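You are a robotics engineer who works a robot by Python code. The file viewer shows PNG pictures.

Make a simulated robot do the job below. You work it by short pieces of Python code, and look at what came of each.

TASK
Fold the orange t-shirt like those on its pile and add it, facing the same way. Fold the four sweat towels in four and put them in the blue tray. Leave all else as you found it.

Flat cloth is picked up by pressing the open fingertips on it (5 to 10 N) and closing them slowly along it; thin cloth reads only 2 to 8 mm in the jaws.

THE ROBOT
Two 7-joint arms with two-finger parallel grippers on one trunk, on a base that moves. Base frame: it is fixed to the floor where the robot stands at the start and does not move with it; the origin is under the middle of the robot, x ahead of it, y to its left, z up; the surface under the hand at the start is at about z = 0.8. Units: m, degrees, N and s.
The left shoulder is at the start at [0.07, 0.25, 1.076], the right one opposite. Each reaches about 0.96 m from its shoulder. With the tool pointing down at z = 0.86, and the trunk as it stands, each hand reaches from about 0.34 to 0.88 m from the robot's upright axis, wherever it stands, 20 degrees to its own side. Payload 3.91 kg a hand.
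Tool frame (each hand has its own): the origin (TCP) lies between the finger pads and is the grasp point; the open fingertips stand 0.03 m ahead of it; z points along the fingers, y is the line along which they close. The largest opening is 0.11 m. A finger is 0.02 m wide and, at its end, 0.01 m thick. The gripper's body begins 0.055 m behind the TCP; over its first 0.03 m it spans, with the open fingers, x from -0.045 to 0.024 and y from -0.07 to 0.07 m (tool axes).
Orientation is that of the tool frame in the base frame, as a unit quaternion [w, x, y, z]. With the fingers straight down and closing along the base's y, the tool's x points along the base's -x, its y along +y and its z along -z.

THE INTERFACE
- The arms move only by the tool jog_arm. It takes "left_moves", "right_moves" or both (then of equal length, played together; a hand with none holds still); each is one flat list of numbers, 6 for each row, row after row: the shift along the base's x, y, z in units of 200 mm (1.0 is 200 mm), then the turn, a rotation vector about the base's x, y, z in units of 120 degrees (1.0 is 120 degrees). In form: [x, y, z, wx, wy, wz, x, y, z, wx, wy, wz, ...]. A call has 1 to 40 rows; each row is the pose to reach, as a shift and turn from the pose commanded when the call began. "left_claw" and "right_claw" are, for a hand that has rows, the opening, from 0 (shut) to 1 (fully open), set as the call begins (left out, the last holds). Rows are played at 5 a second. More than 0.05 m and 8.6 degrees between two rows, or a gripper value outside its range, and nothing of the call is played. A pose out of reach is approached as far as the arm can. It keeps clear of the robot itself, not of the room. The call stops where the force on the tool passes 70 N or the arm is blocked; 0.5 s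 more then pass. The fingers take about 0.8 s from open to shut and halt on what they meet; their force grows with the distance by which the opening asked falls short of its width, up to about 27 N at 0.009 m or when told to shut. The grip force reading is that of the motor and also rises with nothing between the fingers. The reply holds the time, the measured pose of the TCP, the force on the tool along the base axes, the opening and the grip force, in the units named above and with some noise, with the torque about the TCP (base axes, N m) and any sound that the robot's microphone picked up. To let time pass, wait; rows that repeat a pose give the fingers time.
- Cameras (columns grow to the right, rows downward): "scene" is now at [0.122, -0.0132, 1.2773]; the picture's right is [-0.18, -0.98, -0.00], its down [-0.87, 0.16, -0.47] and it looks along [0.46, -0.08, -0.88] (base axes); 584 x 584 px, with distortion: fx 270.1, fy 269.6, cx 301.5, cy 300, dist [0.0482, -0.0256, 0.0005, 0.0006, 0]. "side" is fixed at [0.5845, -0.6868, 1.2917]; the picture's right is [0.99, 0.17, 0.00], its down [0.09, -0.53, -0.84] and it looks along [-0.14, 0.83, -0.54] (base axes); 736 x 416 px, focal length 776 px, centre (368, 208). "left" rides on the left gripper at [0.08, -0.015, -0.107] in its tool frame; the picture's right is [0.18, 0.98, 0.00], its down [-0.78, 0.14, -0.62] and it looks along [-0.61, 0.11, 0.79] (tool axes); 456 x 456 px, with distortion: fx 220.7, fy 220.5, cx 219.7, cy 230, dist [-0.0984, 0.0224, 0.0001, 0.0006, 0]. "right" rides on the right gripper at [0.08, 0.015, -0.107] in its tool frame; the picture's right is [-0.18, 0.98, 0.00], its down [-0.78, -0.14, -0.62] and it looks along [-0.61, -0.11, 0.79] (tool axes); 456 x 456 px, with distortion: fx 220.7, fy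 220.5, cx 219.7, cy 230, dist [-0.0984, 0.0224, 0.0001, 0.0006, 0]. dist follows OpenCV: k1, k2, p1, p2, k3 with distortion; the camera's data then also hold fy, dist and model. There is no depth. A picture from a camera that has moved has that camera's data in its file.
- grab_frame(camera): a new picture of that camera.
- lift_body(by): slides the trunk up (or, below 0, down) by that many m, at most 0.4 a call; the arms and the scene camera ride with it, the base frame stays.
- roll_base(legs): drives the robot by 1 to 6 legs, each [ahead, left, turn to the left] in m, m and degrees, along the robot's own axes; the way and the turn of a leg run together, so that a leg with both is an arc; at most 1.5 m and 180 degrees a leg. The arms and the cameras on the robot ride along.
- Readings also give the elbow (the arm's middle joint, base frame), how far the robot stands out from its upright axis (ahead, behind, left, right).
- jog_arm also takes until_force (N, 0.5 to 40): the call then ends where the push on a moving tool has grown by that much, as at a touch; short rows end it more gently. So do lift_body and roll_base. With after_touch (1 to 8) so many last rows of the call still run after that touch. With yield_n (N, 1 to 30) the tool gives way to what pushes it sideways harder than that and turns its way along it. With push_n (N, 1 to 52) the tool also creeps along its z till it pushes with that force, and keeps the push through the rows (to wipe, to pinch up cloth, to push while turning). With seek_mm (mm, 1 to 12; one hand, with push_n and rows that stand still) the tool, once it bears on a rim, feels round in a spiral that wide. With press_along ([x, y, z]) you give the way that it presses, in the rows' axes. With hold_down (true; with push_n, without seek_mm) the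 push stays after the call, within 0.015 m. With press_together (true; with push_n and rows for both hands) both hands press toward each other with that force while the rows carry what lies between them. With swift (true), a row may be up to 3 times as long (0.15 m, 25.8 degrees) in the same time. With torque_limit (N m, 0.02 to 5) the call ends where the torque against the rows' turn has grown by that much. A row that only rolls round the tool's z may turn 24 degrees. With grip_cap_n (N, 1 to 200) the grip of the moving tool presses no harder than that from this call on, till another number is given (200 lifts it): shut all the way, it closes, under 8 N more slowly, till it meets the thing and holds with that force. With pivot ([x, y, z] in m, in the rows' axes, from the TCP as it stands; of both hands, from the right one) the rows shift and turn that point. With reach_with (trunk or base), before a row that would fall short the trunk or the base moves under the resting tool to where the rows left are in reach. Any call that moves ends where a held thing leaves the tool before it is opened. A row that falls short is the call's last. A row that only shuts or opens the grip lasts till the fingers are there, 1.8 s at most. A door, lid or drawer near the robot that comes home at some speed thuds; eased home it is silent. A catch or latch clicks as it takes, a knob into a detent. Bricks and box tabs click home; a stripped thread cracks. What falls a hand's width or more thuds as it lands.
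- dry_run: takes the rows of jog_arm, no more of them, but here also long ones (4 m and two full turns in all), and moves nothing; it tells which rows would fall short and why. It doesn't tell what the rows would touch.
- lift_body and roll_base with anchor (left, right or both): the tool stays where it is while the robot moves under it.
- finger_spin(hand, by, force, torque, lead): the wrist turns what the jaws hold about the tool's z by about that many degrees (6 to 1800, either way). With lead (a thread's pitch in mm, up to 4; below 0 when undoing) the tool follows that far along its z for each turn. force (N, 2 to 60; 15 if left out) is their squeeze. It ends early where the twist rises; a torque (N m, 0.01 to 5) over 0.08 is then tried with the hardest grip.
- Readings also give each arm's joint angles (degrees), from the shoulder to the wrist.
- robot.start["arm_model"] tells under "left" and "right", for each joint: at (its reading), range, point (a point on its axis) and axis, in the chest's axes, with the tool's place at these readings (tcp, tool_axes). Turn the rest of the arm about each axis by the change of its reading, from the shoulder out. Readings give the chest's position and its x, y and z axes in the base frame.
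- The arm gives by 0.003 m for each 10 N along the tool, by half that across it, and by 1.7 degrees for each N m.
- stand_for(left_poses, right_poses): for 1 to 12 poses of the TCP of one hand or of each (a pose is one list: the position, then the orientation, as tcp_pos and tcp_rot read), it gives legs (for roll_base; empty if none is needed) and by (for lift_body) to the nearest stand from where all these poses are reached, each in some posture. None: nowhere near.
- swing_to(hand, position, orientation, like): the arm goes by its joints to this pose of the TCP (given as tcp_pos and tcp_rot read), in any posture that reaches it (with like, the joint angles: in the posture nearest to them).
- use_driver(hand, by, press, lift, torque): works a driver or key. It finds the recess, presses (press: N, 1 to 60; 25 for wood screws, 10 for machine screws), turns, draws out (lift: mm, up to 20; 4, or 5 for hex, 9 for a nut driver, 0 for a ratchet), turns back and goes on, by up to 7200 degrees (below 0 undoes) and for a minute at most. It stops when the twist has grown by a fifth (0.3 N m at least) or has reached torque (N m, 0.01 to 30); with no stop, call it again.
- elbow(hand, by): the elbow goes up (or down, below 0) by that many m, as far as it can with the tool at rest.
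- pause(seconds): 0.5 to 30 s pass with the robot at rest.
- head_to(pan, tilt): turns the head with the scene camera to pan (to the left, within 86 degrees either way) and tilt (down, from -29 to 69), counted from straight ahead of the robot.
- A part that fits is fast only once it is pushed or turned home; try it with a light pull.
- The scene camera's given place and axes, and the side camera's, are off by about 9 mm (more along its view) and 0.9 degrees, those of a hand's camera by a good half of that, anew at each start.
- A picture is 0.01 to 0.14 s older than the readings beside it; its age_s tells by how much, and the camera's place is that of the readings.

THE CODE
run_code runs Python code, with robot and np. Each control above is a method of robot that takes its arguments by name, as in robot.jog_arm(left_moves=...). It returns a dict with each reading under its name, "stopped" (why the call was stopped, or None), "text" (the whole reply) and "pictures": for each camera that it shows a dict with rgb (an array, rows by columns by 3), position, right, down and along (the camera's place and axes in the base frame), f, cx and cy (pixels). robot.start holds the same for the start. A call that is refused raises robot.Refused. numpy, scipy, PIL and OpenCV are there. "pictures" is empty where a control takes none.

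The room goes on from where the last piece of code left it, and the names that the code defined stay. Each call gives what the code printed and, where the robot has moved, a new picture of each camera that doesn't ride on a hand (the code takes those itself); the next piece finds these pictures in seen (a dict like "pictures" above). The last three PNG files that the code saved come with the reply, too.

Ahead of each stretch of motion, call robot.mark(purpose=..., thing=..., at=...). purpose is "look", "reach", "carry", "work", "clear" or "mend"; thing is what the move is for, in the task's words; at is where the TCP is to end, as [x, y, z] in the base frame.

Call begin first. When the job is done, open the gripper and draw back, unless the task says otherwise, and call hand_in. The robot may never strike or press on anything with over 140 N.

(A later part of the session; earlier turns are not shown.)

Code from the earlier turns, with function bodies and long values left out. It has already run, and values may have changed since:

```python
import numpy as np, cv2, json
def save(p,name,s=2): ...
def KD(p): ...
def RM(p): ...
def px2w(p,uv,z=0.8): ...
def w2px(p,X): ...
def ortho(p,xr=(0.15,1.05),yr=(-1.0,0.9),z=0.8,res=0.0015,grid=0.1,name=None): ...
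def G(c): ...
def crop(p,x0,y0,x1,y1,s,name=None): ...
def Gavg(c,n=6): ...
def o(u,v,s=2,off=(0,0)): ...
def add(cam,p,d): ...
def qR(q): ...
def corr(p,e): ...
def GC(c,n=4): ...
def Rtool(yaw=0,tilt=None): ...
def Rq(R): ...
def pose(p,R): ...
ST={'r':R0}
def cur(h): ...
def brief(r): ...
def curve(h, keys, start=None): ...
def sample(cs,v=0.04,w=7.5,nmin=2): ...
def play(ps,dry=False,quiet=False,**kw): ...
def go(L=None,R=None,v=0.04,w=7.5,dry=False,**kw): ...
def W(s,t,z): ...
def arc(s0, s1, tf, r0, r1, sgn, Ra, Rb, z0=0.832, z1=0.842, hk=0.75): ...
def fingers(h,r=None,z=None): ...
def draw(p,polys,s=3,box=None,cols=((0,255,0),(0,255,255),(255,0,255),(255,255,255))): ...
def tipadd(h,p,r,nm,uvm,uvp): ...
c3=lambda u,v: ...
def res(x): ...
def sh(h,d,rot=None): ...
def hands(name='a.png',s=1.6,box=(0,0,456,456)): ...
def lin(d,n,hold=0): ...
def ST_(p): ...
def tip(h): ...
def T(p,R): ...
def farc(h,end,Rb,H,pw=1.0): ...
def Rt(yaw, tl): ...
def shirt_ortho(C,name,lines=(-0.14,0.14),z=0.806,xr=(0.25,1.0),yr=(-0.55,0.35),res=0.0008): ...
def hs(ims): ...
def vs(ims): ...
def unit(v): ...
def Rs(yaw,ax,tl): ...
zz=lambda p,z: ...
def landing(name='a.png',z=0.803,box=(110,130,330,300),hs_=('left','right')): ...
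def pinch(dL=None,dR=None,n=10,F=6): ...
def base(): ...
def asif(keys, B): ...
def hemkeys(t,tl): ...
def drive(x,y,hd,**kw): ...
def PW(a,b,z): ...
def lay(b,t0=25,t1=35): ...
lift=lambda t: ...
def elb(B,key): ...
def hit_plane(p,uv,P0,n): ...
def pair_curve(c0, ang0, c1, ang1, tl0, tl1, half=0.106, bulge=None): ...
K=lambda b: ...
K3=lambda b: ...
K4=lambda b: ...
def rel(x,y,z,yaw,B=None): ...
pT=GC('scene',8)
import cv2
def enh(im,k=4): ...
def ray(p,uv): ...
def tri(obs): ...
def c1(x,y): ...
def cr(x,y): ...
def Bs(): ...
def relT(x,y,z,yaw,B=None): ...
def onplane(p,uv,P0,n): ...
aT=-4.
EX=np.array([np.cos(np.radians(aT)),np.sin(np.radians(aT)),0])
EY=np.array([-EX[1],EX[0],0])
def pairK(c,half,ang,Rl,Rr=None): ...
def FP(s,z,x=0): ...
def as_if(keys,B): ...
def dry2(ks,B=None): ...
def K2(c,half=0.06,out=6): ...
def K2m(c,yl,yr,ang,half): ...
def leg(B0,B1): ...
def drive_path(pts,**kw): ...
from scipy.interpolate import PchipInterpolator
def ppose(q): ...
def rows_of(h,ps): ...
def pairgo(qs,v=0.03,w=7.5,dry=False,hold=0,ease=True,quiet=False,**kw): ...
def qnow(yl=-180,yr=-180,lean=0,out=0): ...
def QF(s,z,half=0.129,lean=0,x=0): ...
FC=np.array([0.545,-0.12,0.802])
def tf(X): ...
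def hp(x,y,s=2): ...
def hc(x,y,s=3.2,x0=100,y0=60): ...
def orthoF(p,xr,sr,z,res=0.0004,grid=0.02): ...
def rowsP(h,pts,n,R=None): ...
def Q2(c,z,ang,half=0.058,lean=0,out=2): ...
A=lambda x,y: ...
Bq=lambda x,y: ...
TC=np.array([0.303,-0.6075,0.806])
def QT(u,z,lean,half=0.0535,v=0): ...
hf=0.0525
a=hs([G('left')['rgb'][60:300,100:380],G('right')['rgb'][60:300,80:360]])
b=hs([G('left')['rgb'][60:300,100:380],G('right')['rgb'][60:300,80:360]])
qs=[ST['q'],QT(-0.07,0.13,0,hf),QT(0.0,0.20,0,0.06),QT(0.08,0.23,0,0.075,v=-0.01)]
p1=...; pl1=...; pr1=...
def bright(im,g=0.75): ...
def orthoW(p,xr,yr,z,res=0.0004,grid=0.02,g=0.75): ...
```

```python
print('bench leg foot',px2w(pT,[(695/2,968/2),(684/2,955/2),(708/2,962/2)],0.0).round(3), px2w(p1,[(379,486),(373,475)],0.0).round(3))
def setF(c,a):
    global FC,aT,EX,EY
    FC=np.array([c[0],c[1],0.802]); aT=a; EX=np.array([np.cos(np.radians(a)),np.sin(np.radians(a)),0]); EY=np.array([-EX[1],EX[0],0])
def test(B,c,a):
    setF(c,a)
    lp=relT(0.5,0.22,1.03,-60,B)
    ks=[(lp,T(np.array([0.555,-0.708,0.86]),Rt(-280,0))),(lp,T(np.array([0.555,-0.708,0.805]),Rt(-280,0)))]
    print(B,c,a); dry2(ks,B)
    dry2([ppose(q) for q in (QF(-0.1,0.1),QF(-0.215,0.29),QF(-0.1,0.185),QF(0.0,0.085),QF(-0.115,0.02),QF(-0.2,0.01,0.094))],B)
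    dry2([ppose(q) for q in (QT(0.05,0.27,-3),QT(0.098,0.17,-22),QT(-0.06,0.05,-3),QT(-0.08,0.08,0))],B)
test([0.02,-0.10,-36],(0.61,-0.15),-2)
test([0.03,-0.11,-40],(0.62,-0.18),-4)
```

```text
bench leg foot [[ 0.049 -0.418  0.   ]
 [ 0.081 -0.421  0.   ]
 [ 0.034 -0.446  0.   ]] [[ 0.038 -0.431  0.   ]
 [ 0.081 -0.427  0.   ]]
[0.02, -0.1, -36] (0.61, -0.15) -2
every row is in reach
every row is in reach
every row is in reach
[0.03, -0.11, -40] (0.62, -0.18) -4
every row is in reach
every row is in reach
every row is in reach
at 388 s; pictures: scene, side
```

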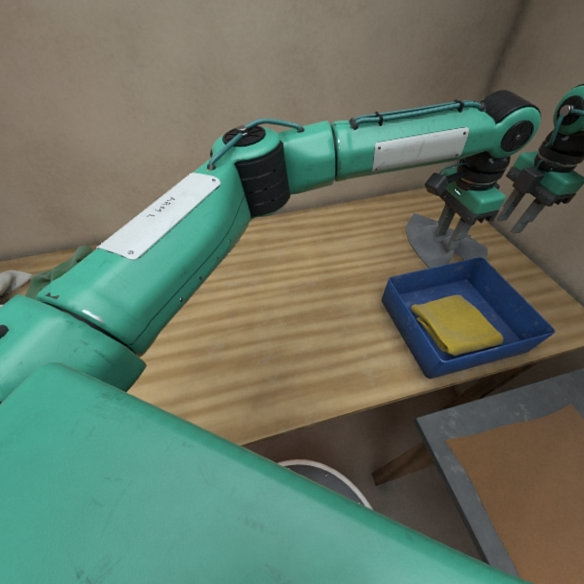

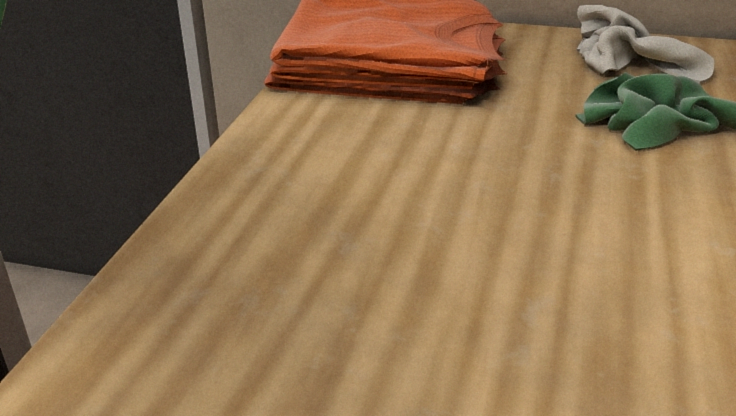

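```python
SB=[0.015,-0.085,-35.]
test(SB,(0.61,-0.135),-2)
robot.mark(purpose="reach", thing="grey sweat towel", at=[0.555,-0.708,0.835])
r=drive_path([SB])
```

```text
[0.015, -0.085, -35.0] (0.61, -0.135) -2
every row is in reach
every row is in reach
every row is in reach
t 389.6 stopped: None | base [0.0214, -0.0837, -34.9] chest [0.0195, -0.0884, 1.2091]
  left [0.5223, -0.5375, 1.0658] z [ 0.   -0.03 -1.  ] y [ 1.    0.03 -0.  ] F [0.3, -0.2, -0.1] w 0.0332 gf 0.1 q [92.0, 1.3, -85.2, 62.3, 89.1, -93.2, 7.6] el [0.5392, -0.1601, 1.224]
  right [0.5267, -0.6893, 1.0655] z [-0.    0.04 -1.  ] y [-1.   -0.03  0.  ] F [0.5, -0.6, -0.1] w 0.033 gf 0.1 q [100.3, 22.7, -103.8, 56.4, -74.8, 87.3, 85.4] el [0.1559, -0.656, 1.2709]
at 390 s; pictures: scene, side
```

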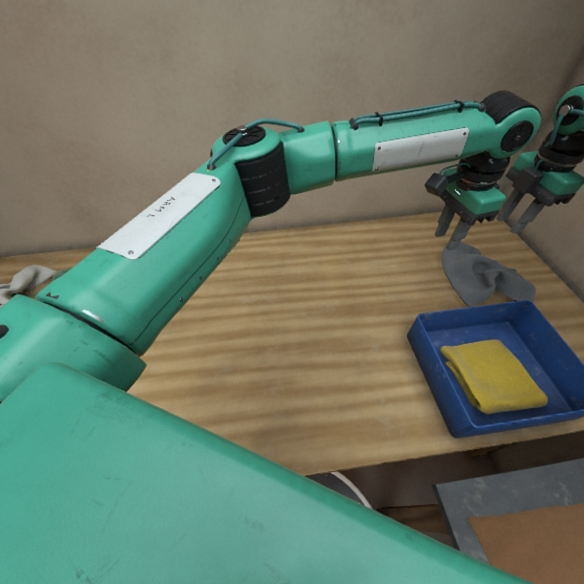

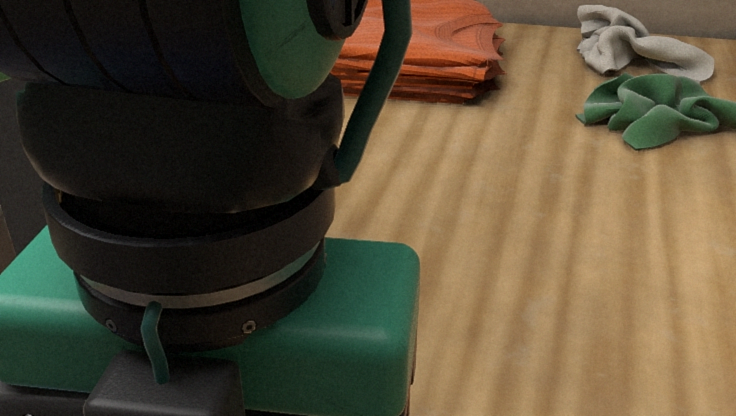

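```python
pr1=GC('right',6)
save(orthoW(pr1,(0.40,0.78),(-0.95,-0.60),0.805),'b.png',1.3)
L=[T(np.array([0.62,-0.36,1.02]),Rt(-110,0)),T(np.array([0.68,-0.16,0.97]),Rt(-140,0))]
Rk=[T(np.array([0.55,-0.705,0.90]),Rt(-277,0)),T(np.array([0.555,-0.708,0.812]),Rt(-278,0))]
go(L,Rk,dry=True)
```

```text
DRY 13 every row is in reach
at 390 s; pictures: scene, side, b.png
```

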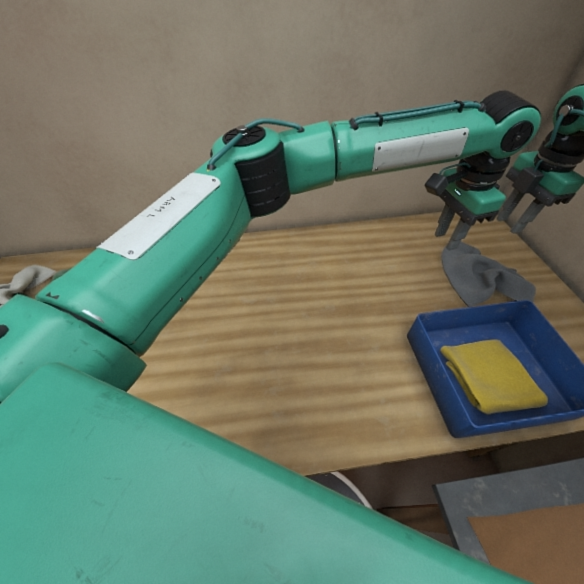

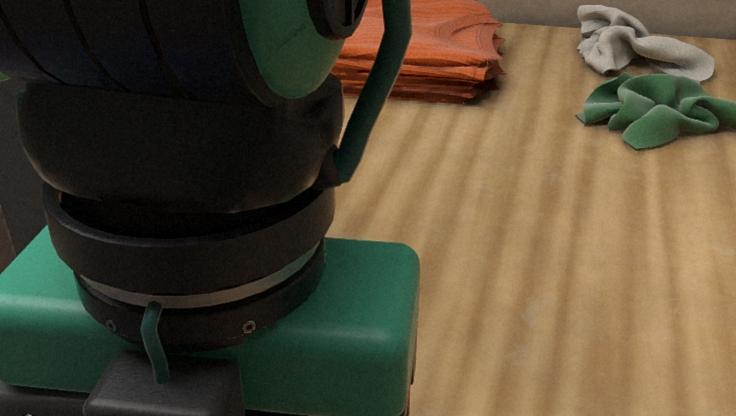

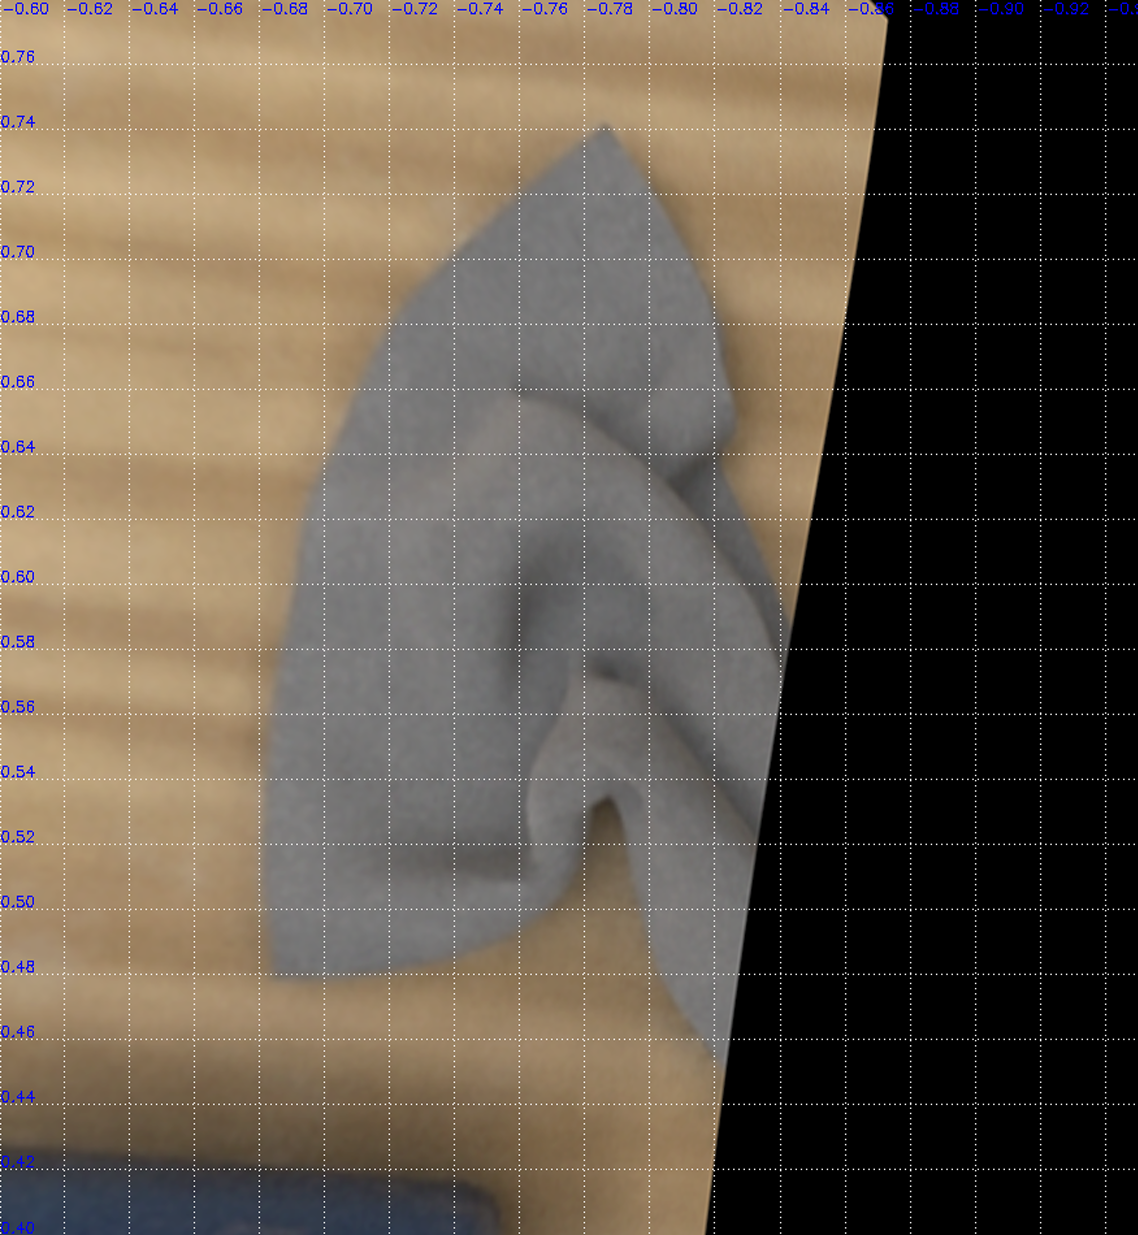

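```python
Rk=[T(np.array([0.56,-0.70,0.90]),Rt(-275,0)),T(np.array([0.568,-0.705,0.814]),Rt(-277,0))]
rr=dry2([(L[1],T(np.array([0.568,-0.705,0.803]),Rt(-277,0)))])
if 'every row' in rr['text']:
    r=go(L,Rk,right_claw=0.9,left_claw=0.04/0.11,quiet=True)
    r=robot.jog_arm(right_moves=lin([0,0,-0.016],4),until_force=2.0); ST['r']=r; brief(r)
    pr1=GC('right',4); save(pr1['rgb'],'a.png',2)
```

```text
every row is in reach
t 395.0 stopped: stopped in row 4 (right hand): the force on the tool changed by as much as was asked; the commanded pose now lies on the row's line, as far along as the tool got | base [0.0212, -0.0837, -34.9] chest [0.0188, -0.0868, 1.2098]
  left [0.6795, -0.1602, 1.0004] z [ 0. -0. -1.] y [ 0.64 -0.77  0.  ] F [0.3, 0.1, -0.2] w 0.0401 gf 0.1 q [85.0, 56.1, -86.0, 101.8, 87.1, -90.1, -59.3] el [0.597, 0.203, 1.1889]
  right [0.567, -0.7051, 0.8314] z [-0.  0. -1.] y [-0.99  0.12  0.  ] F [0.3, -1.4, 1.5] w 0.0995 gf 0.1 q [79.0, 7.0, -105.9, 24.9, -78.8, 72.9, 79.4] el [0.233, -0.58, 1.128]
   ["right joints allow a turn about the tool's z of: [90.0, -250.0]", "stopped in row 4 (right hand): the force on the tool changed by as much as was asked; the commanded pose now lies on the row's line, as far along as the tool got"]
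at 395 s; pictures: scene, side, a.png
```

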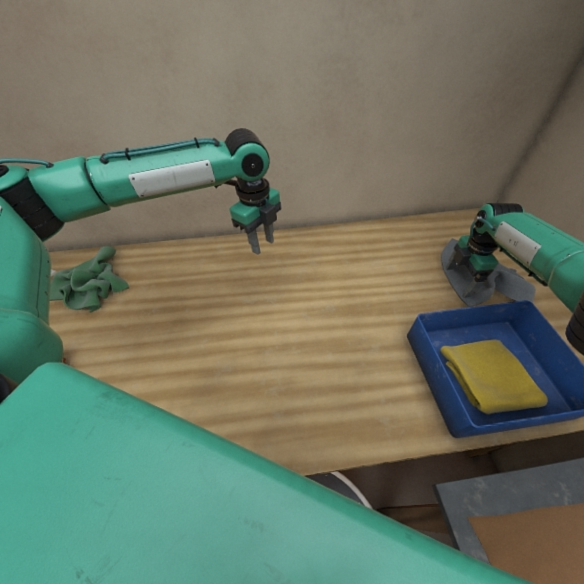

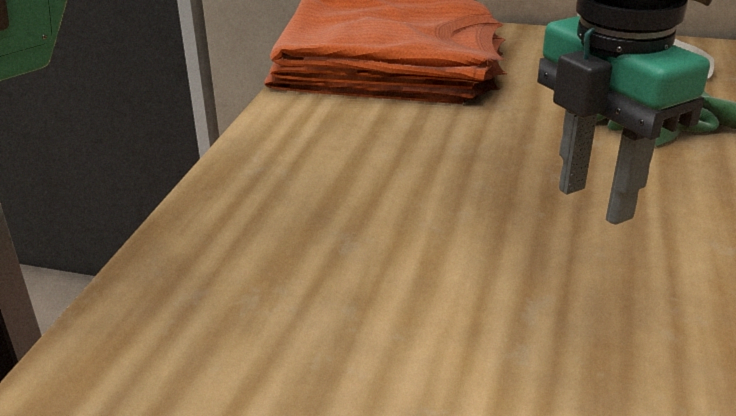

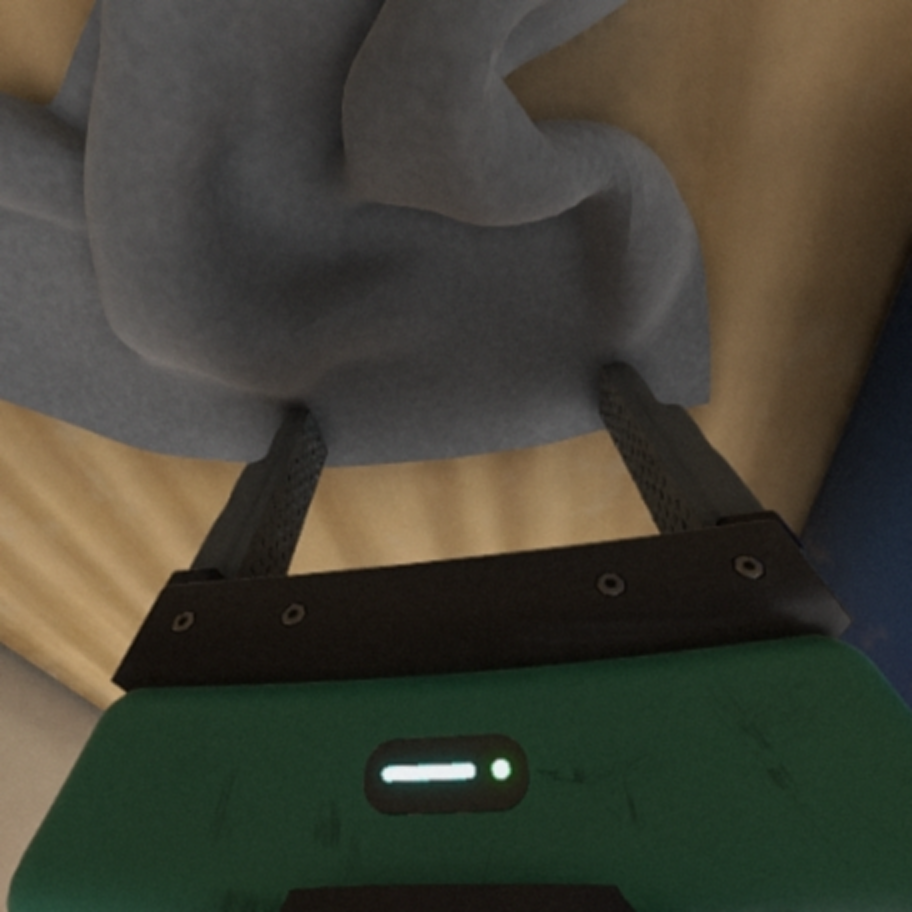

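```python
robot.mark(purpose="carry", thing="grey sweat towel, slide it into reach", at=[0.575,-0.26,0.835])
r=robot.jog_arm(right_moves=lin([0.008,0.035,0],4),push_n=3); ST['r']=r; brief(r)
pr2=GC('right',4); save(hs([bright(pr1['rgb']),bright(pr2['rgb'])]),'a.png',2)
p1=GC('scene',4); crop(p1,400,190,584,340,6,'b.png')
```

```text
t 396.7 stopped: None | base [0.0212, -0.0837, -34.9] chest [0.0187, -0.0867, 1.2098]
  left [0.6794, -0.1601, 1.0005] z [ 0. -0. -1.] y [ 0.64 -0.77  0.  ] F [0.2, 0.2, -0.2] w 0.0401 gf 0.1 q [85.0, 56.1, -86.0, 101.8, 87.1, -90.1, -59.3] el [0.597, 0.203, 1.1889]
  right [0.5755, -0.6691, 0.8312] z [-0.  0. -1.] y [-0.99  0.13  0.  ] F [-0.4, -0.9, 3.5] w 0.0972 gf 0.1 q [79.9, 7.6, -106.7, 32.0, -79.9, 72.0, 86.3] el [0.2313, -0.5832, 1.133]
   ["right joints allow a turn about the tool's z of: [80.0, -250.0]"]
at 397 s; pictures: scene, side, a.png, b.png
```

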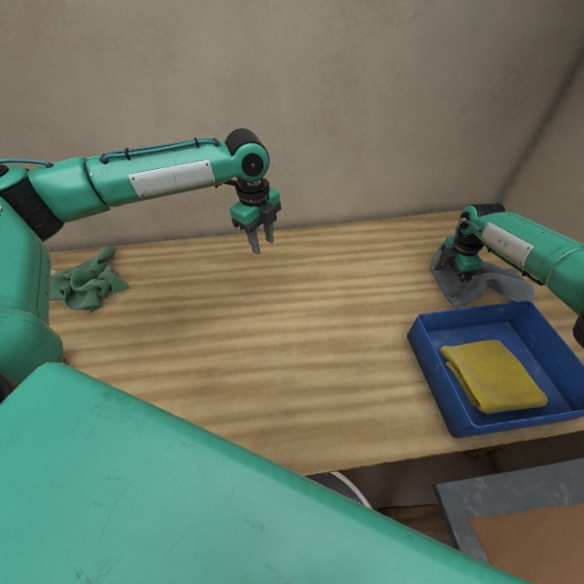

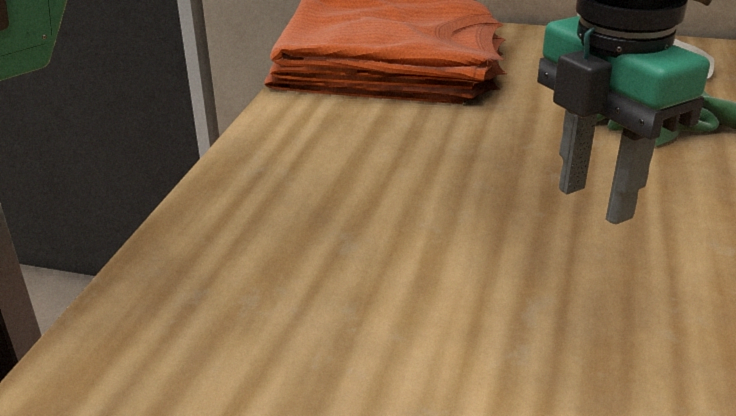

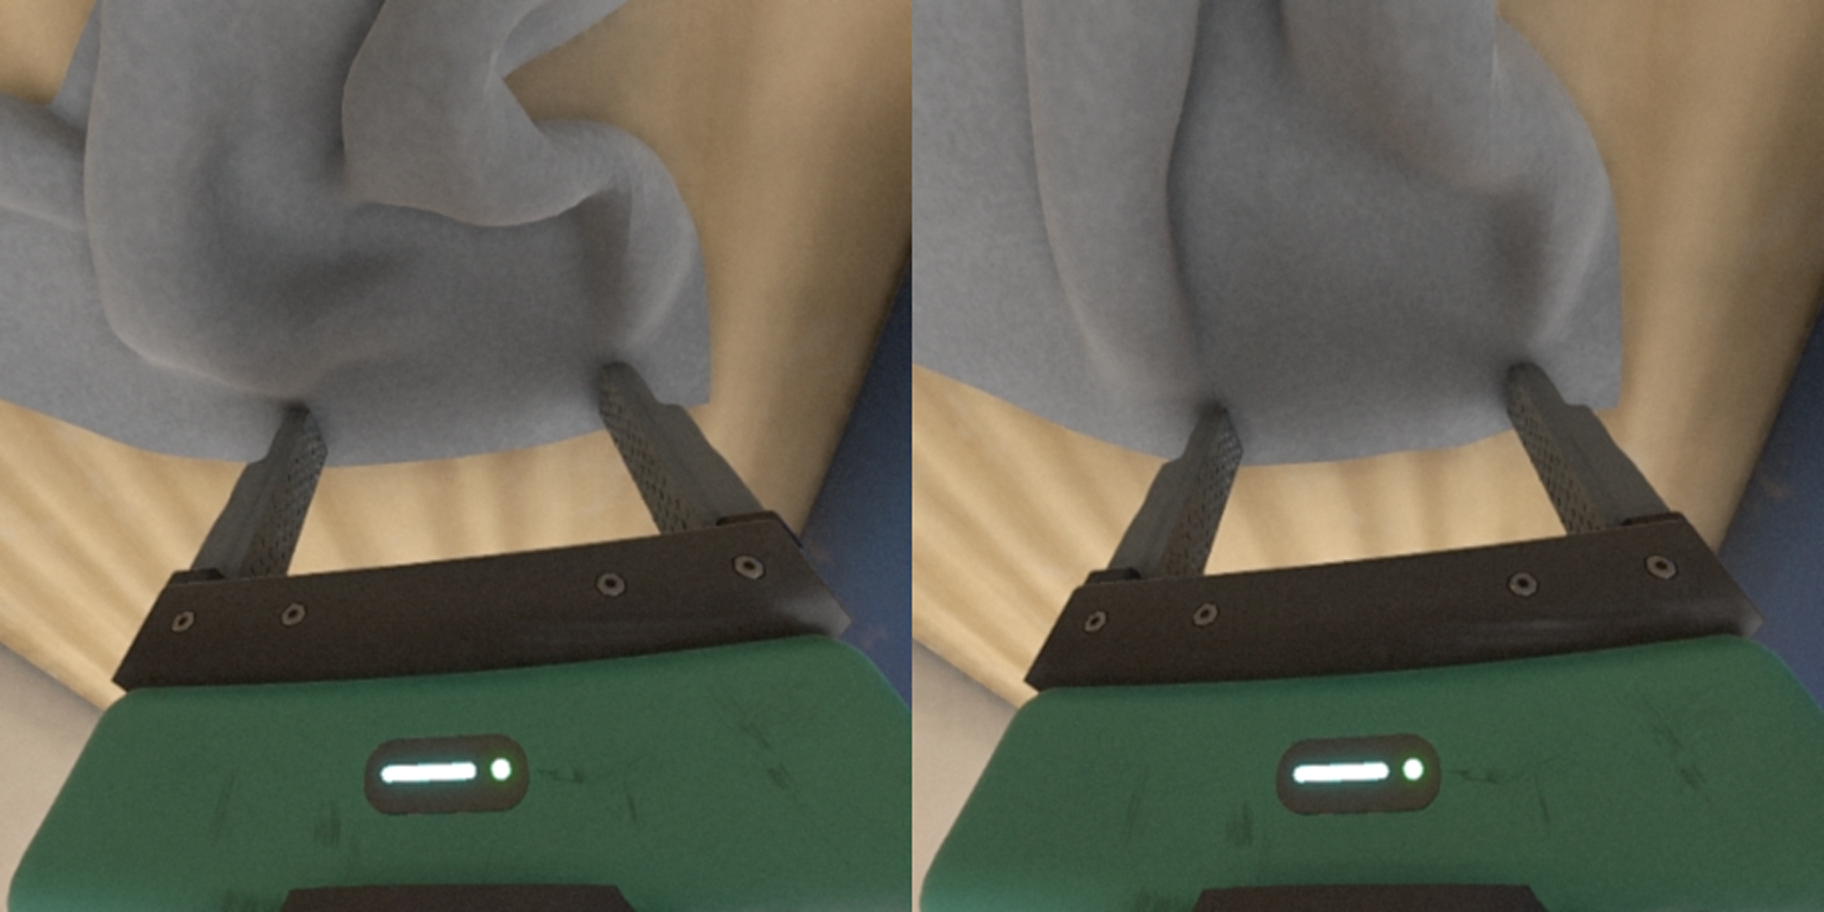

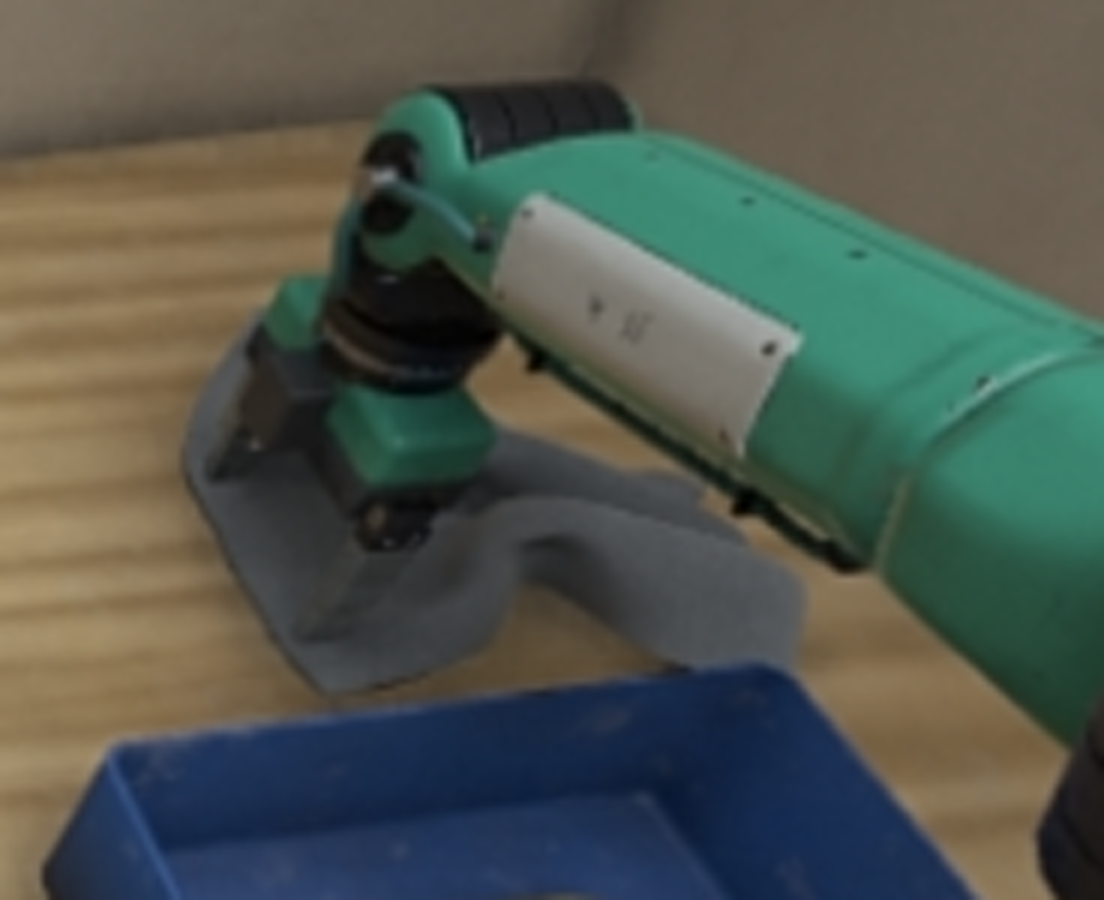

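```python
P=np.array([tip('right'),[0.59,-0.54,0],[0.58,-0.40,0],[0.555,-0.285,0]]); P[:,2]=P[0,2]
f=PchipInterpolator(np.linspace(0,1,4),P); n=16
ps=[T(f(x),Rt(-277+10*x,0)) for x in np.linspace(0,1,n+1)[1:]]
r=robot.jog_arm(right_moves=rows_of('right',ps),push_n=3); ST['r']=r; brief(r)
pl1=GC('left',4); p1=GC('scene',6); pr1=GC('right',4)
save(hs([orthoW(p,(0.42,0.80),(-0.62,-0.22),0.805,0.0005) for p in (p1,pr1)]),'b.png',1.15)
```

```text
t 400.4 stopped: None | base [0.0212, -0.0837, -34.9] chest [0.019, -0.0864, 1.2098]
  left [0.6796, -0.1601, 1.0004] z [ 0. -0. -1.] y [ 0.64 -0.77  0.  ] F [0.3, 0.0, -0.2] w 0.0401 gf 0.0 q [85.0, 56.0, -86.0, 101.8, 87.1, -90.1, -59.3] el [0.597, 0.203, 1.1889]
  right [0.5544, -0.2848, 0.8325] z [ 0.   -0.01 -1.  ] y [-1.   -0.05 -0.  ] F [0.9, -2.2, 3.3] w 0.0985 gf 0.0 q [83.4, -6.3, -110.9, 70.9, -90.3, 68.8, 130.4] el [0.2871, -0.505, 1.1561]
   ["right joints allow a turn about the tool's z of: [40.0, -300.0]"]
at 400 s; pictures: scene, side, b.png
```

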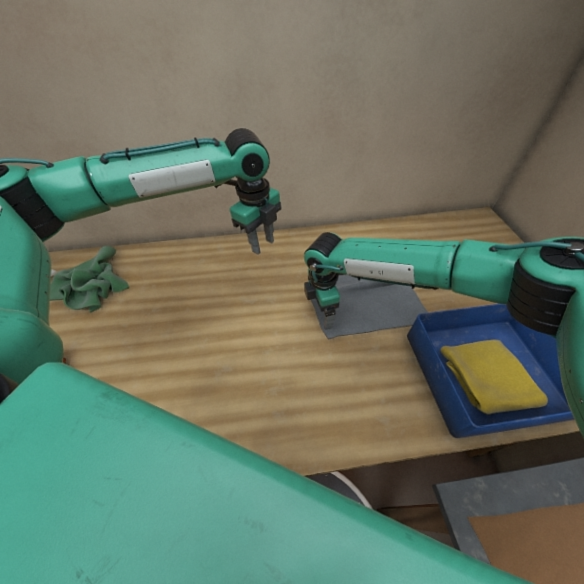

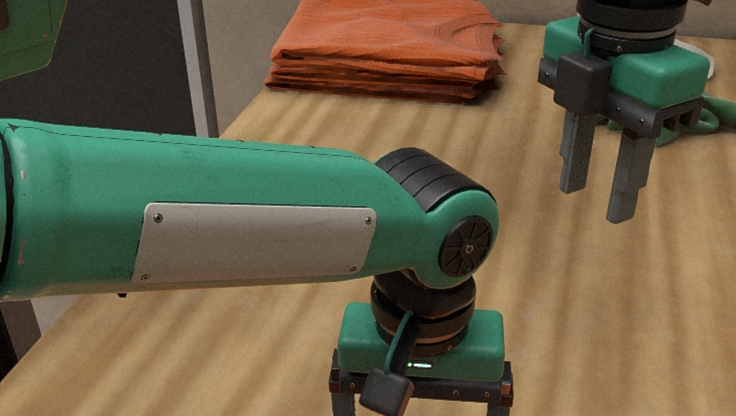

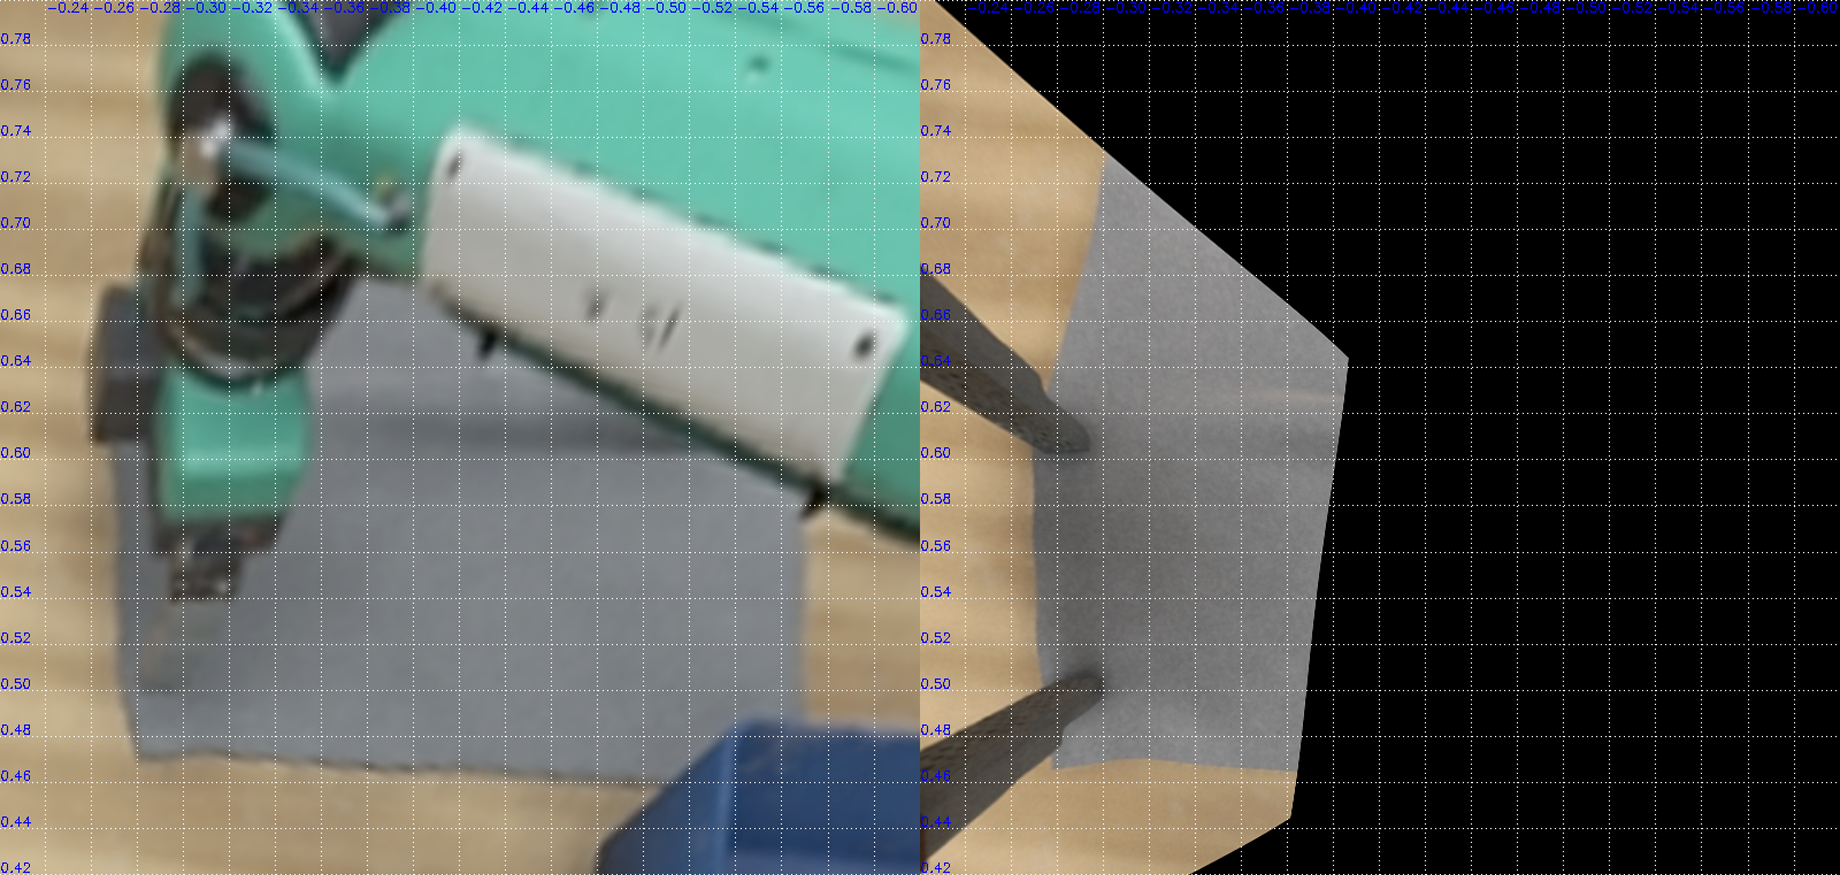

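```python
t0=tip('right'); n=8
pR=[T(t0+np.array([-0.02,0.125,0.0002])*x,Rt(-267+3*x,0)) for x in np.linspace(0,1,n+1)[1:]]
l0=tip('left'); f=PchipInterpolator([0,0.45,1],np.array([l0,[0.745,-0.21,0.95],[0.745,-0.30,0.90]]))
pL=[T(f(x),Rt(-140-42*x,0)) for x in np.linspace(0,1,n+1)[1:]]
rr=robot.dry_run(left_moves=rows_of('left',pL),right_moves=rows_of('right',pR)); print(rr['text'][:300])
if 'every row' in rr['text']:
    r=robot.jog_arm(left_moves=rows_of('left',pL),right_moves=rows_of('right',pR),left_claw=0.045/0.11); ST['r']=r; brief(r)
    robot.mark(purpose="reach", thing="grey sweat towel, middle line", at=[0.46,-0.30,0.84])
    Rk=[T(tip('right')+[-0.005,-0.005,0.035],Rt(-260,0)),T(np.array([0.485,-0.24,0.885]),Rt(-215,0)),T(np.array([0.46,-0.295,0.90]),Rt(-182,0))]
    r=go(None,Rk,v=0.03,w=8.2,right_claw=0.045/0.11)
    pl1=GC('left',6); p1=GC('scene',6); pr1=GC('right',6)
    save(hs([orthoW(p,(0.40,0.80),(-0.52,-0.12),0.805,0.0005) for p in (pl1,pr1)]),'b.png',1.15)
```

```text
every row is in reach
t 402.4 stopped: None | base [0.0212, -0.0837, -34.9] chest [0.0191, -0.0867, 1.2104]
  left [0.7444, -0.2997, 0.9292] z [-0.01  0.   -1.  ] y [-0.03 -1.   -0.  ] F [0.4, -0.1, -0.2] w 0.0451 gf 0.1 q [81.0, 32.9, -88.0, 70.1, 84.0, -85.0, -109.6] el [0.6129, 0.0449, 1.1562]
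  right [0.5342, -0.1599, 0.8327] z [ 0. -0. -1.] y [-0.99 -0.11  0.  ] F [0.7, -1.9, 3.4] w 0.0985 gf 0.0 q [81.8, -17.6, -110.8, 70.2, -91.6, 70.2, 138.4] el [0.313, -0.43, 1.1492]
   ["left joints allow a turn about the tool's z of: [60.0, -280.0]", "right joints allow a turn about the tool's z of: [30.0, -310.0]"]
t 406.0 stopped: None | base [0.0212, -0.0837, -34.9] chest [0.0191, -0.0868, 1.2104]
  left [0.7443, -0.2998, 0.9295] z [-0.  0. -1.] y [-0.03 -1.   -0.  ] F [0.5, -0.1, -0.6] w 0.0451 gf 0.0 q [81.0, 33.0, -87.9, 70.3, 83.9, -84.9, -109.4] el [0.613, 0.0461, 1.1559]
  right [0.4603, -0.2955, 0.9285] z [-0.  0. -1.] y [-0.04 -1.   -0.  ] F [0.3, -0.7, -0.2] w 0.0451 gf 0.0 q [92.5, 6.0, -106.2, 97.6, -89.4, 73.9, 58.3] el [0.2441, -0.579, 1.2221]
   ["right joints allow a turn about the tool's z of: [110.0, -230.0]"]
at 406 s; pictures: scene, side, b.png
```

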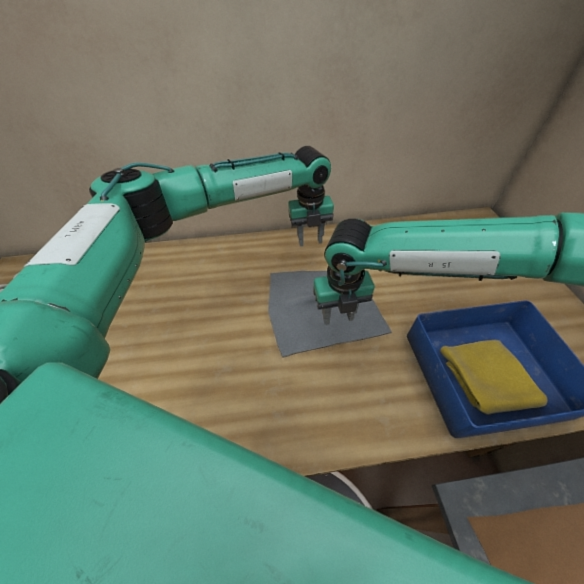

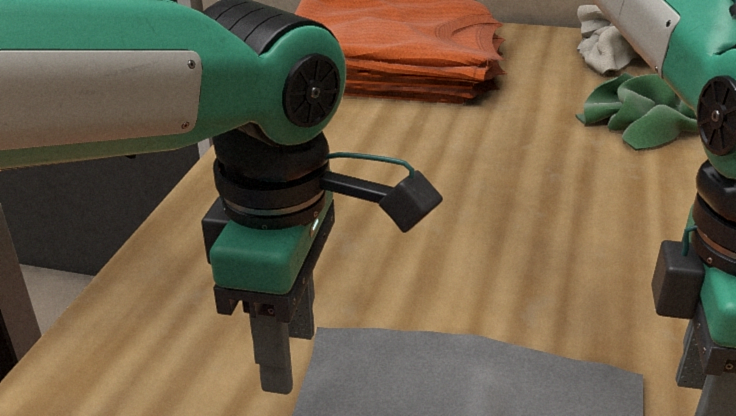

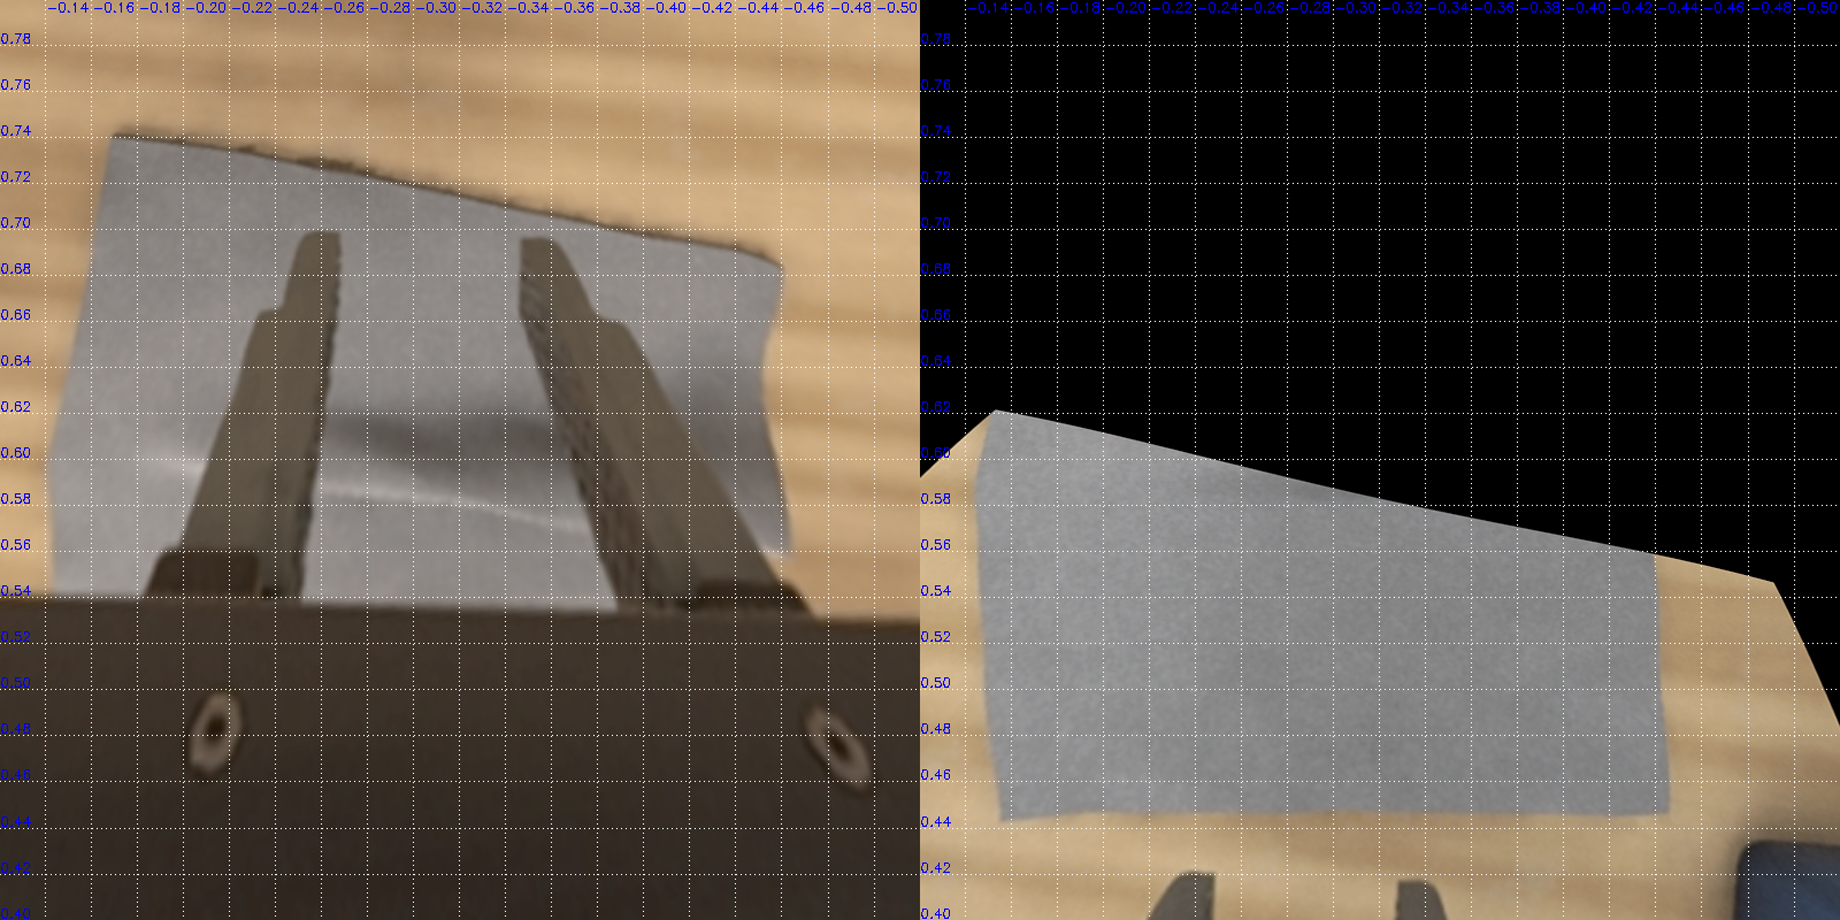

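```python
gl=np.array([0.7005,-0.316,0]); gr=np.array([0.461,-0.305,0])
r=go([T(gl+[0,0,0.83],Rt(-190,0)),T(gl+[0,0,0.809],Rt(-191,0))],[T(gr+[0,0,0.83],Rt(-180,0)),T(gr+[0,0,0.808],Rt(-180,0))],v=0.025,quiet=True)
landing('a.png',0.805,box=(80,90,360,300))
r=pinch([0,0,0],[0,0,0],n=13,F=5)
hands('b.png',2)
```

```text
pressed [([0.7005, -0.3163, 0.8354], [0.4, 0.9, 4.2]), ([0.4609, -0.3058, 0.8324], [0.5, -1.0, 5.1])]
closing [0.0067, 0.0055]
t 414.9 stopped: None | base [0.0212, -0.0837, -34.9] chest [0.0182, -0.0866, 1.2108]
  left [0.7006, -0.3168, 0.8351] z [ 0.01 -0.   -1.  ] y [-0.19 -0.98  0.  ] F [0.2, 1.3, 5.1] w 0.0067 gf 4.2 q [74.3, 30.2, -91.6, 71.6, 79.6, -76.5, -113.1] el [0.6029, 0.032, 1.114]
  right [0.4613, -0.3057, 0.8325] z [ 0. -0. -1.] y [ 0. -1.  0.] F [0.0, -1.0, 4.6] w 0.0044 gf 26.9 q [85.0, 4.7, -112.7, 92.4, -96.6, 67.3, 54.7] el [0.247, -0.5707, 1.1679]
   ["left joints allow a turn about the tool's z of: [60.0, -290.0]", "right joints allow a turn about the tool's z of: [120.0, -220.0]"]
at 415 s; pictures: scene, side, a.png, b.png
```

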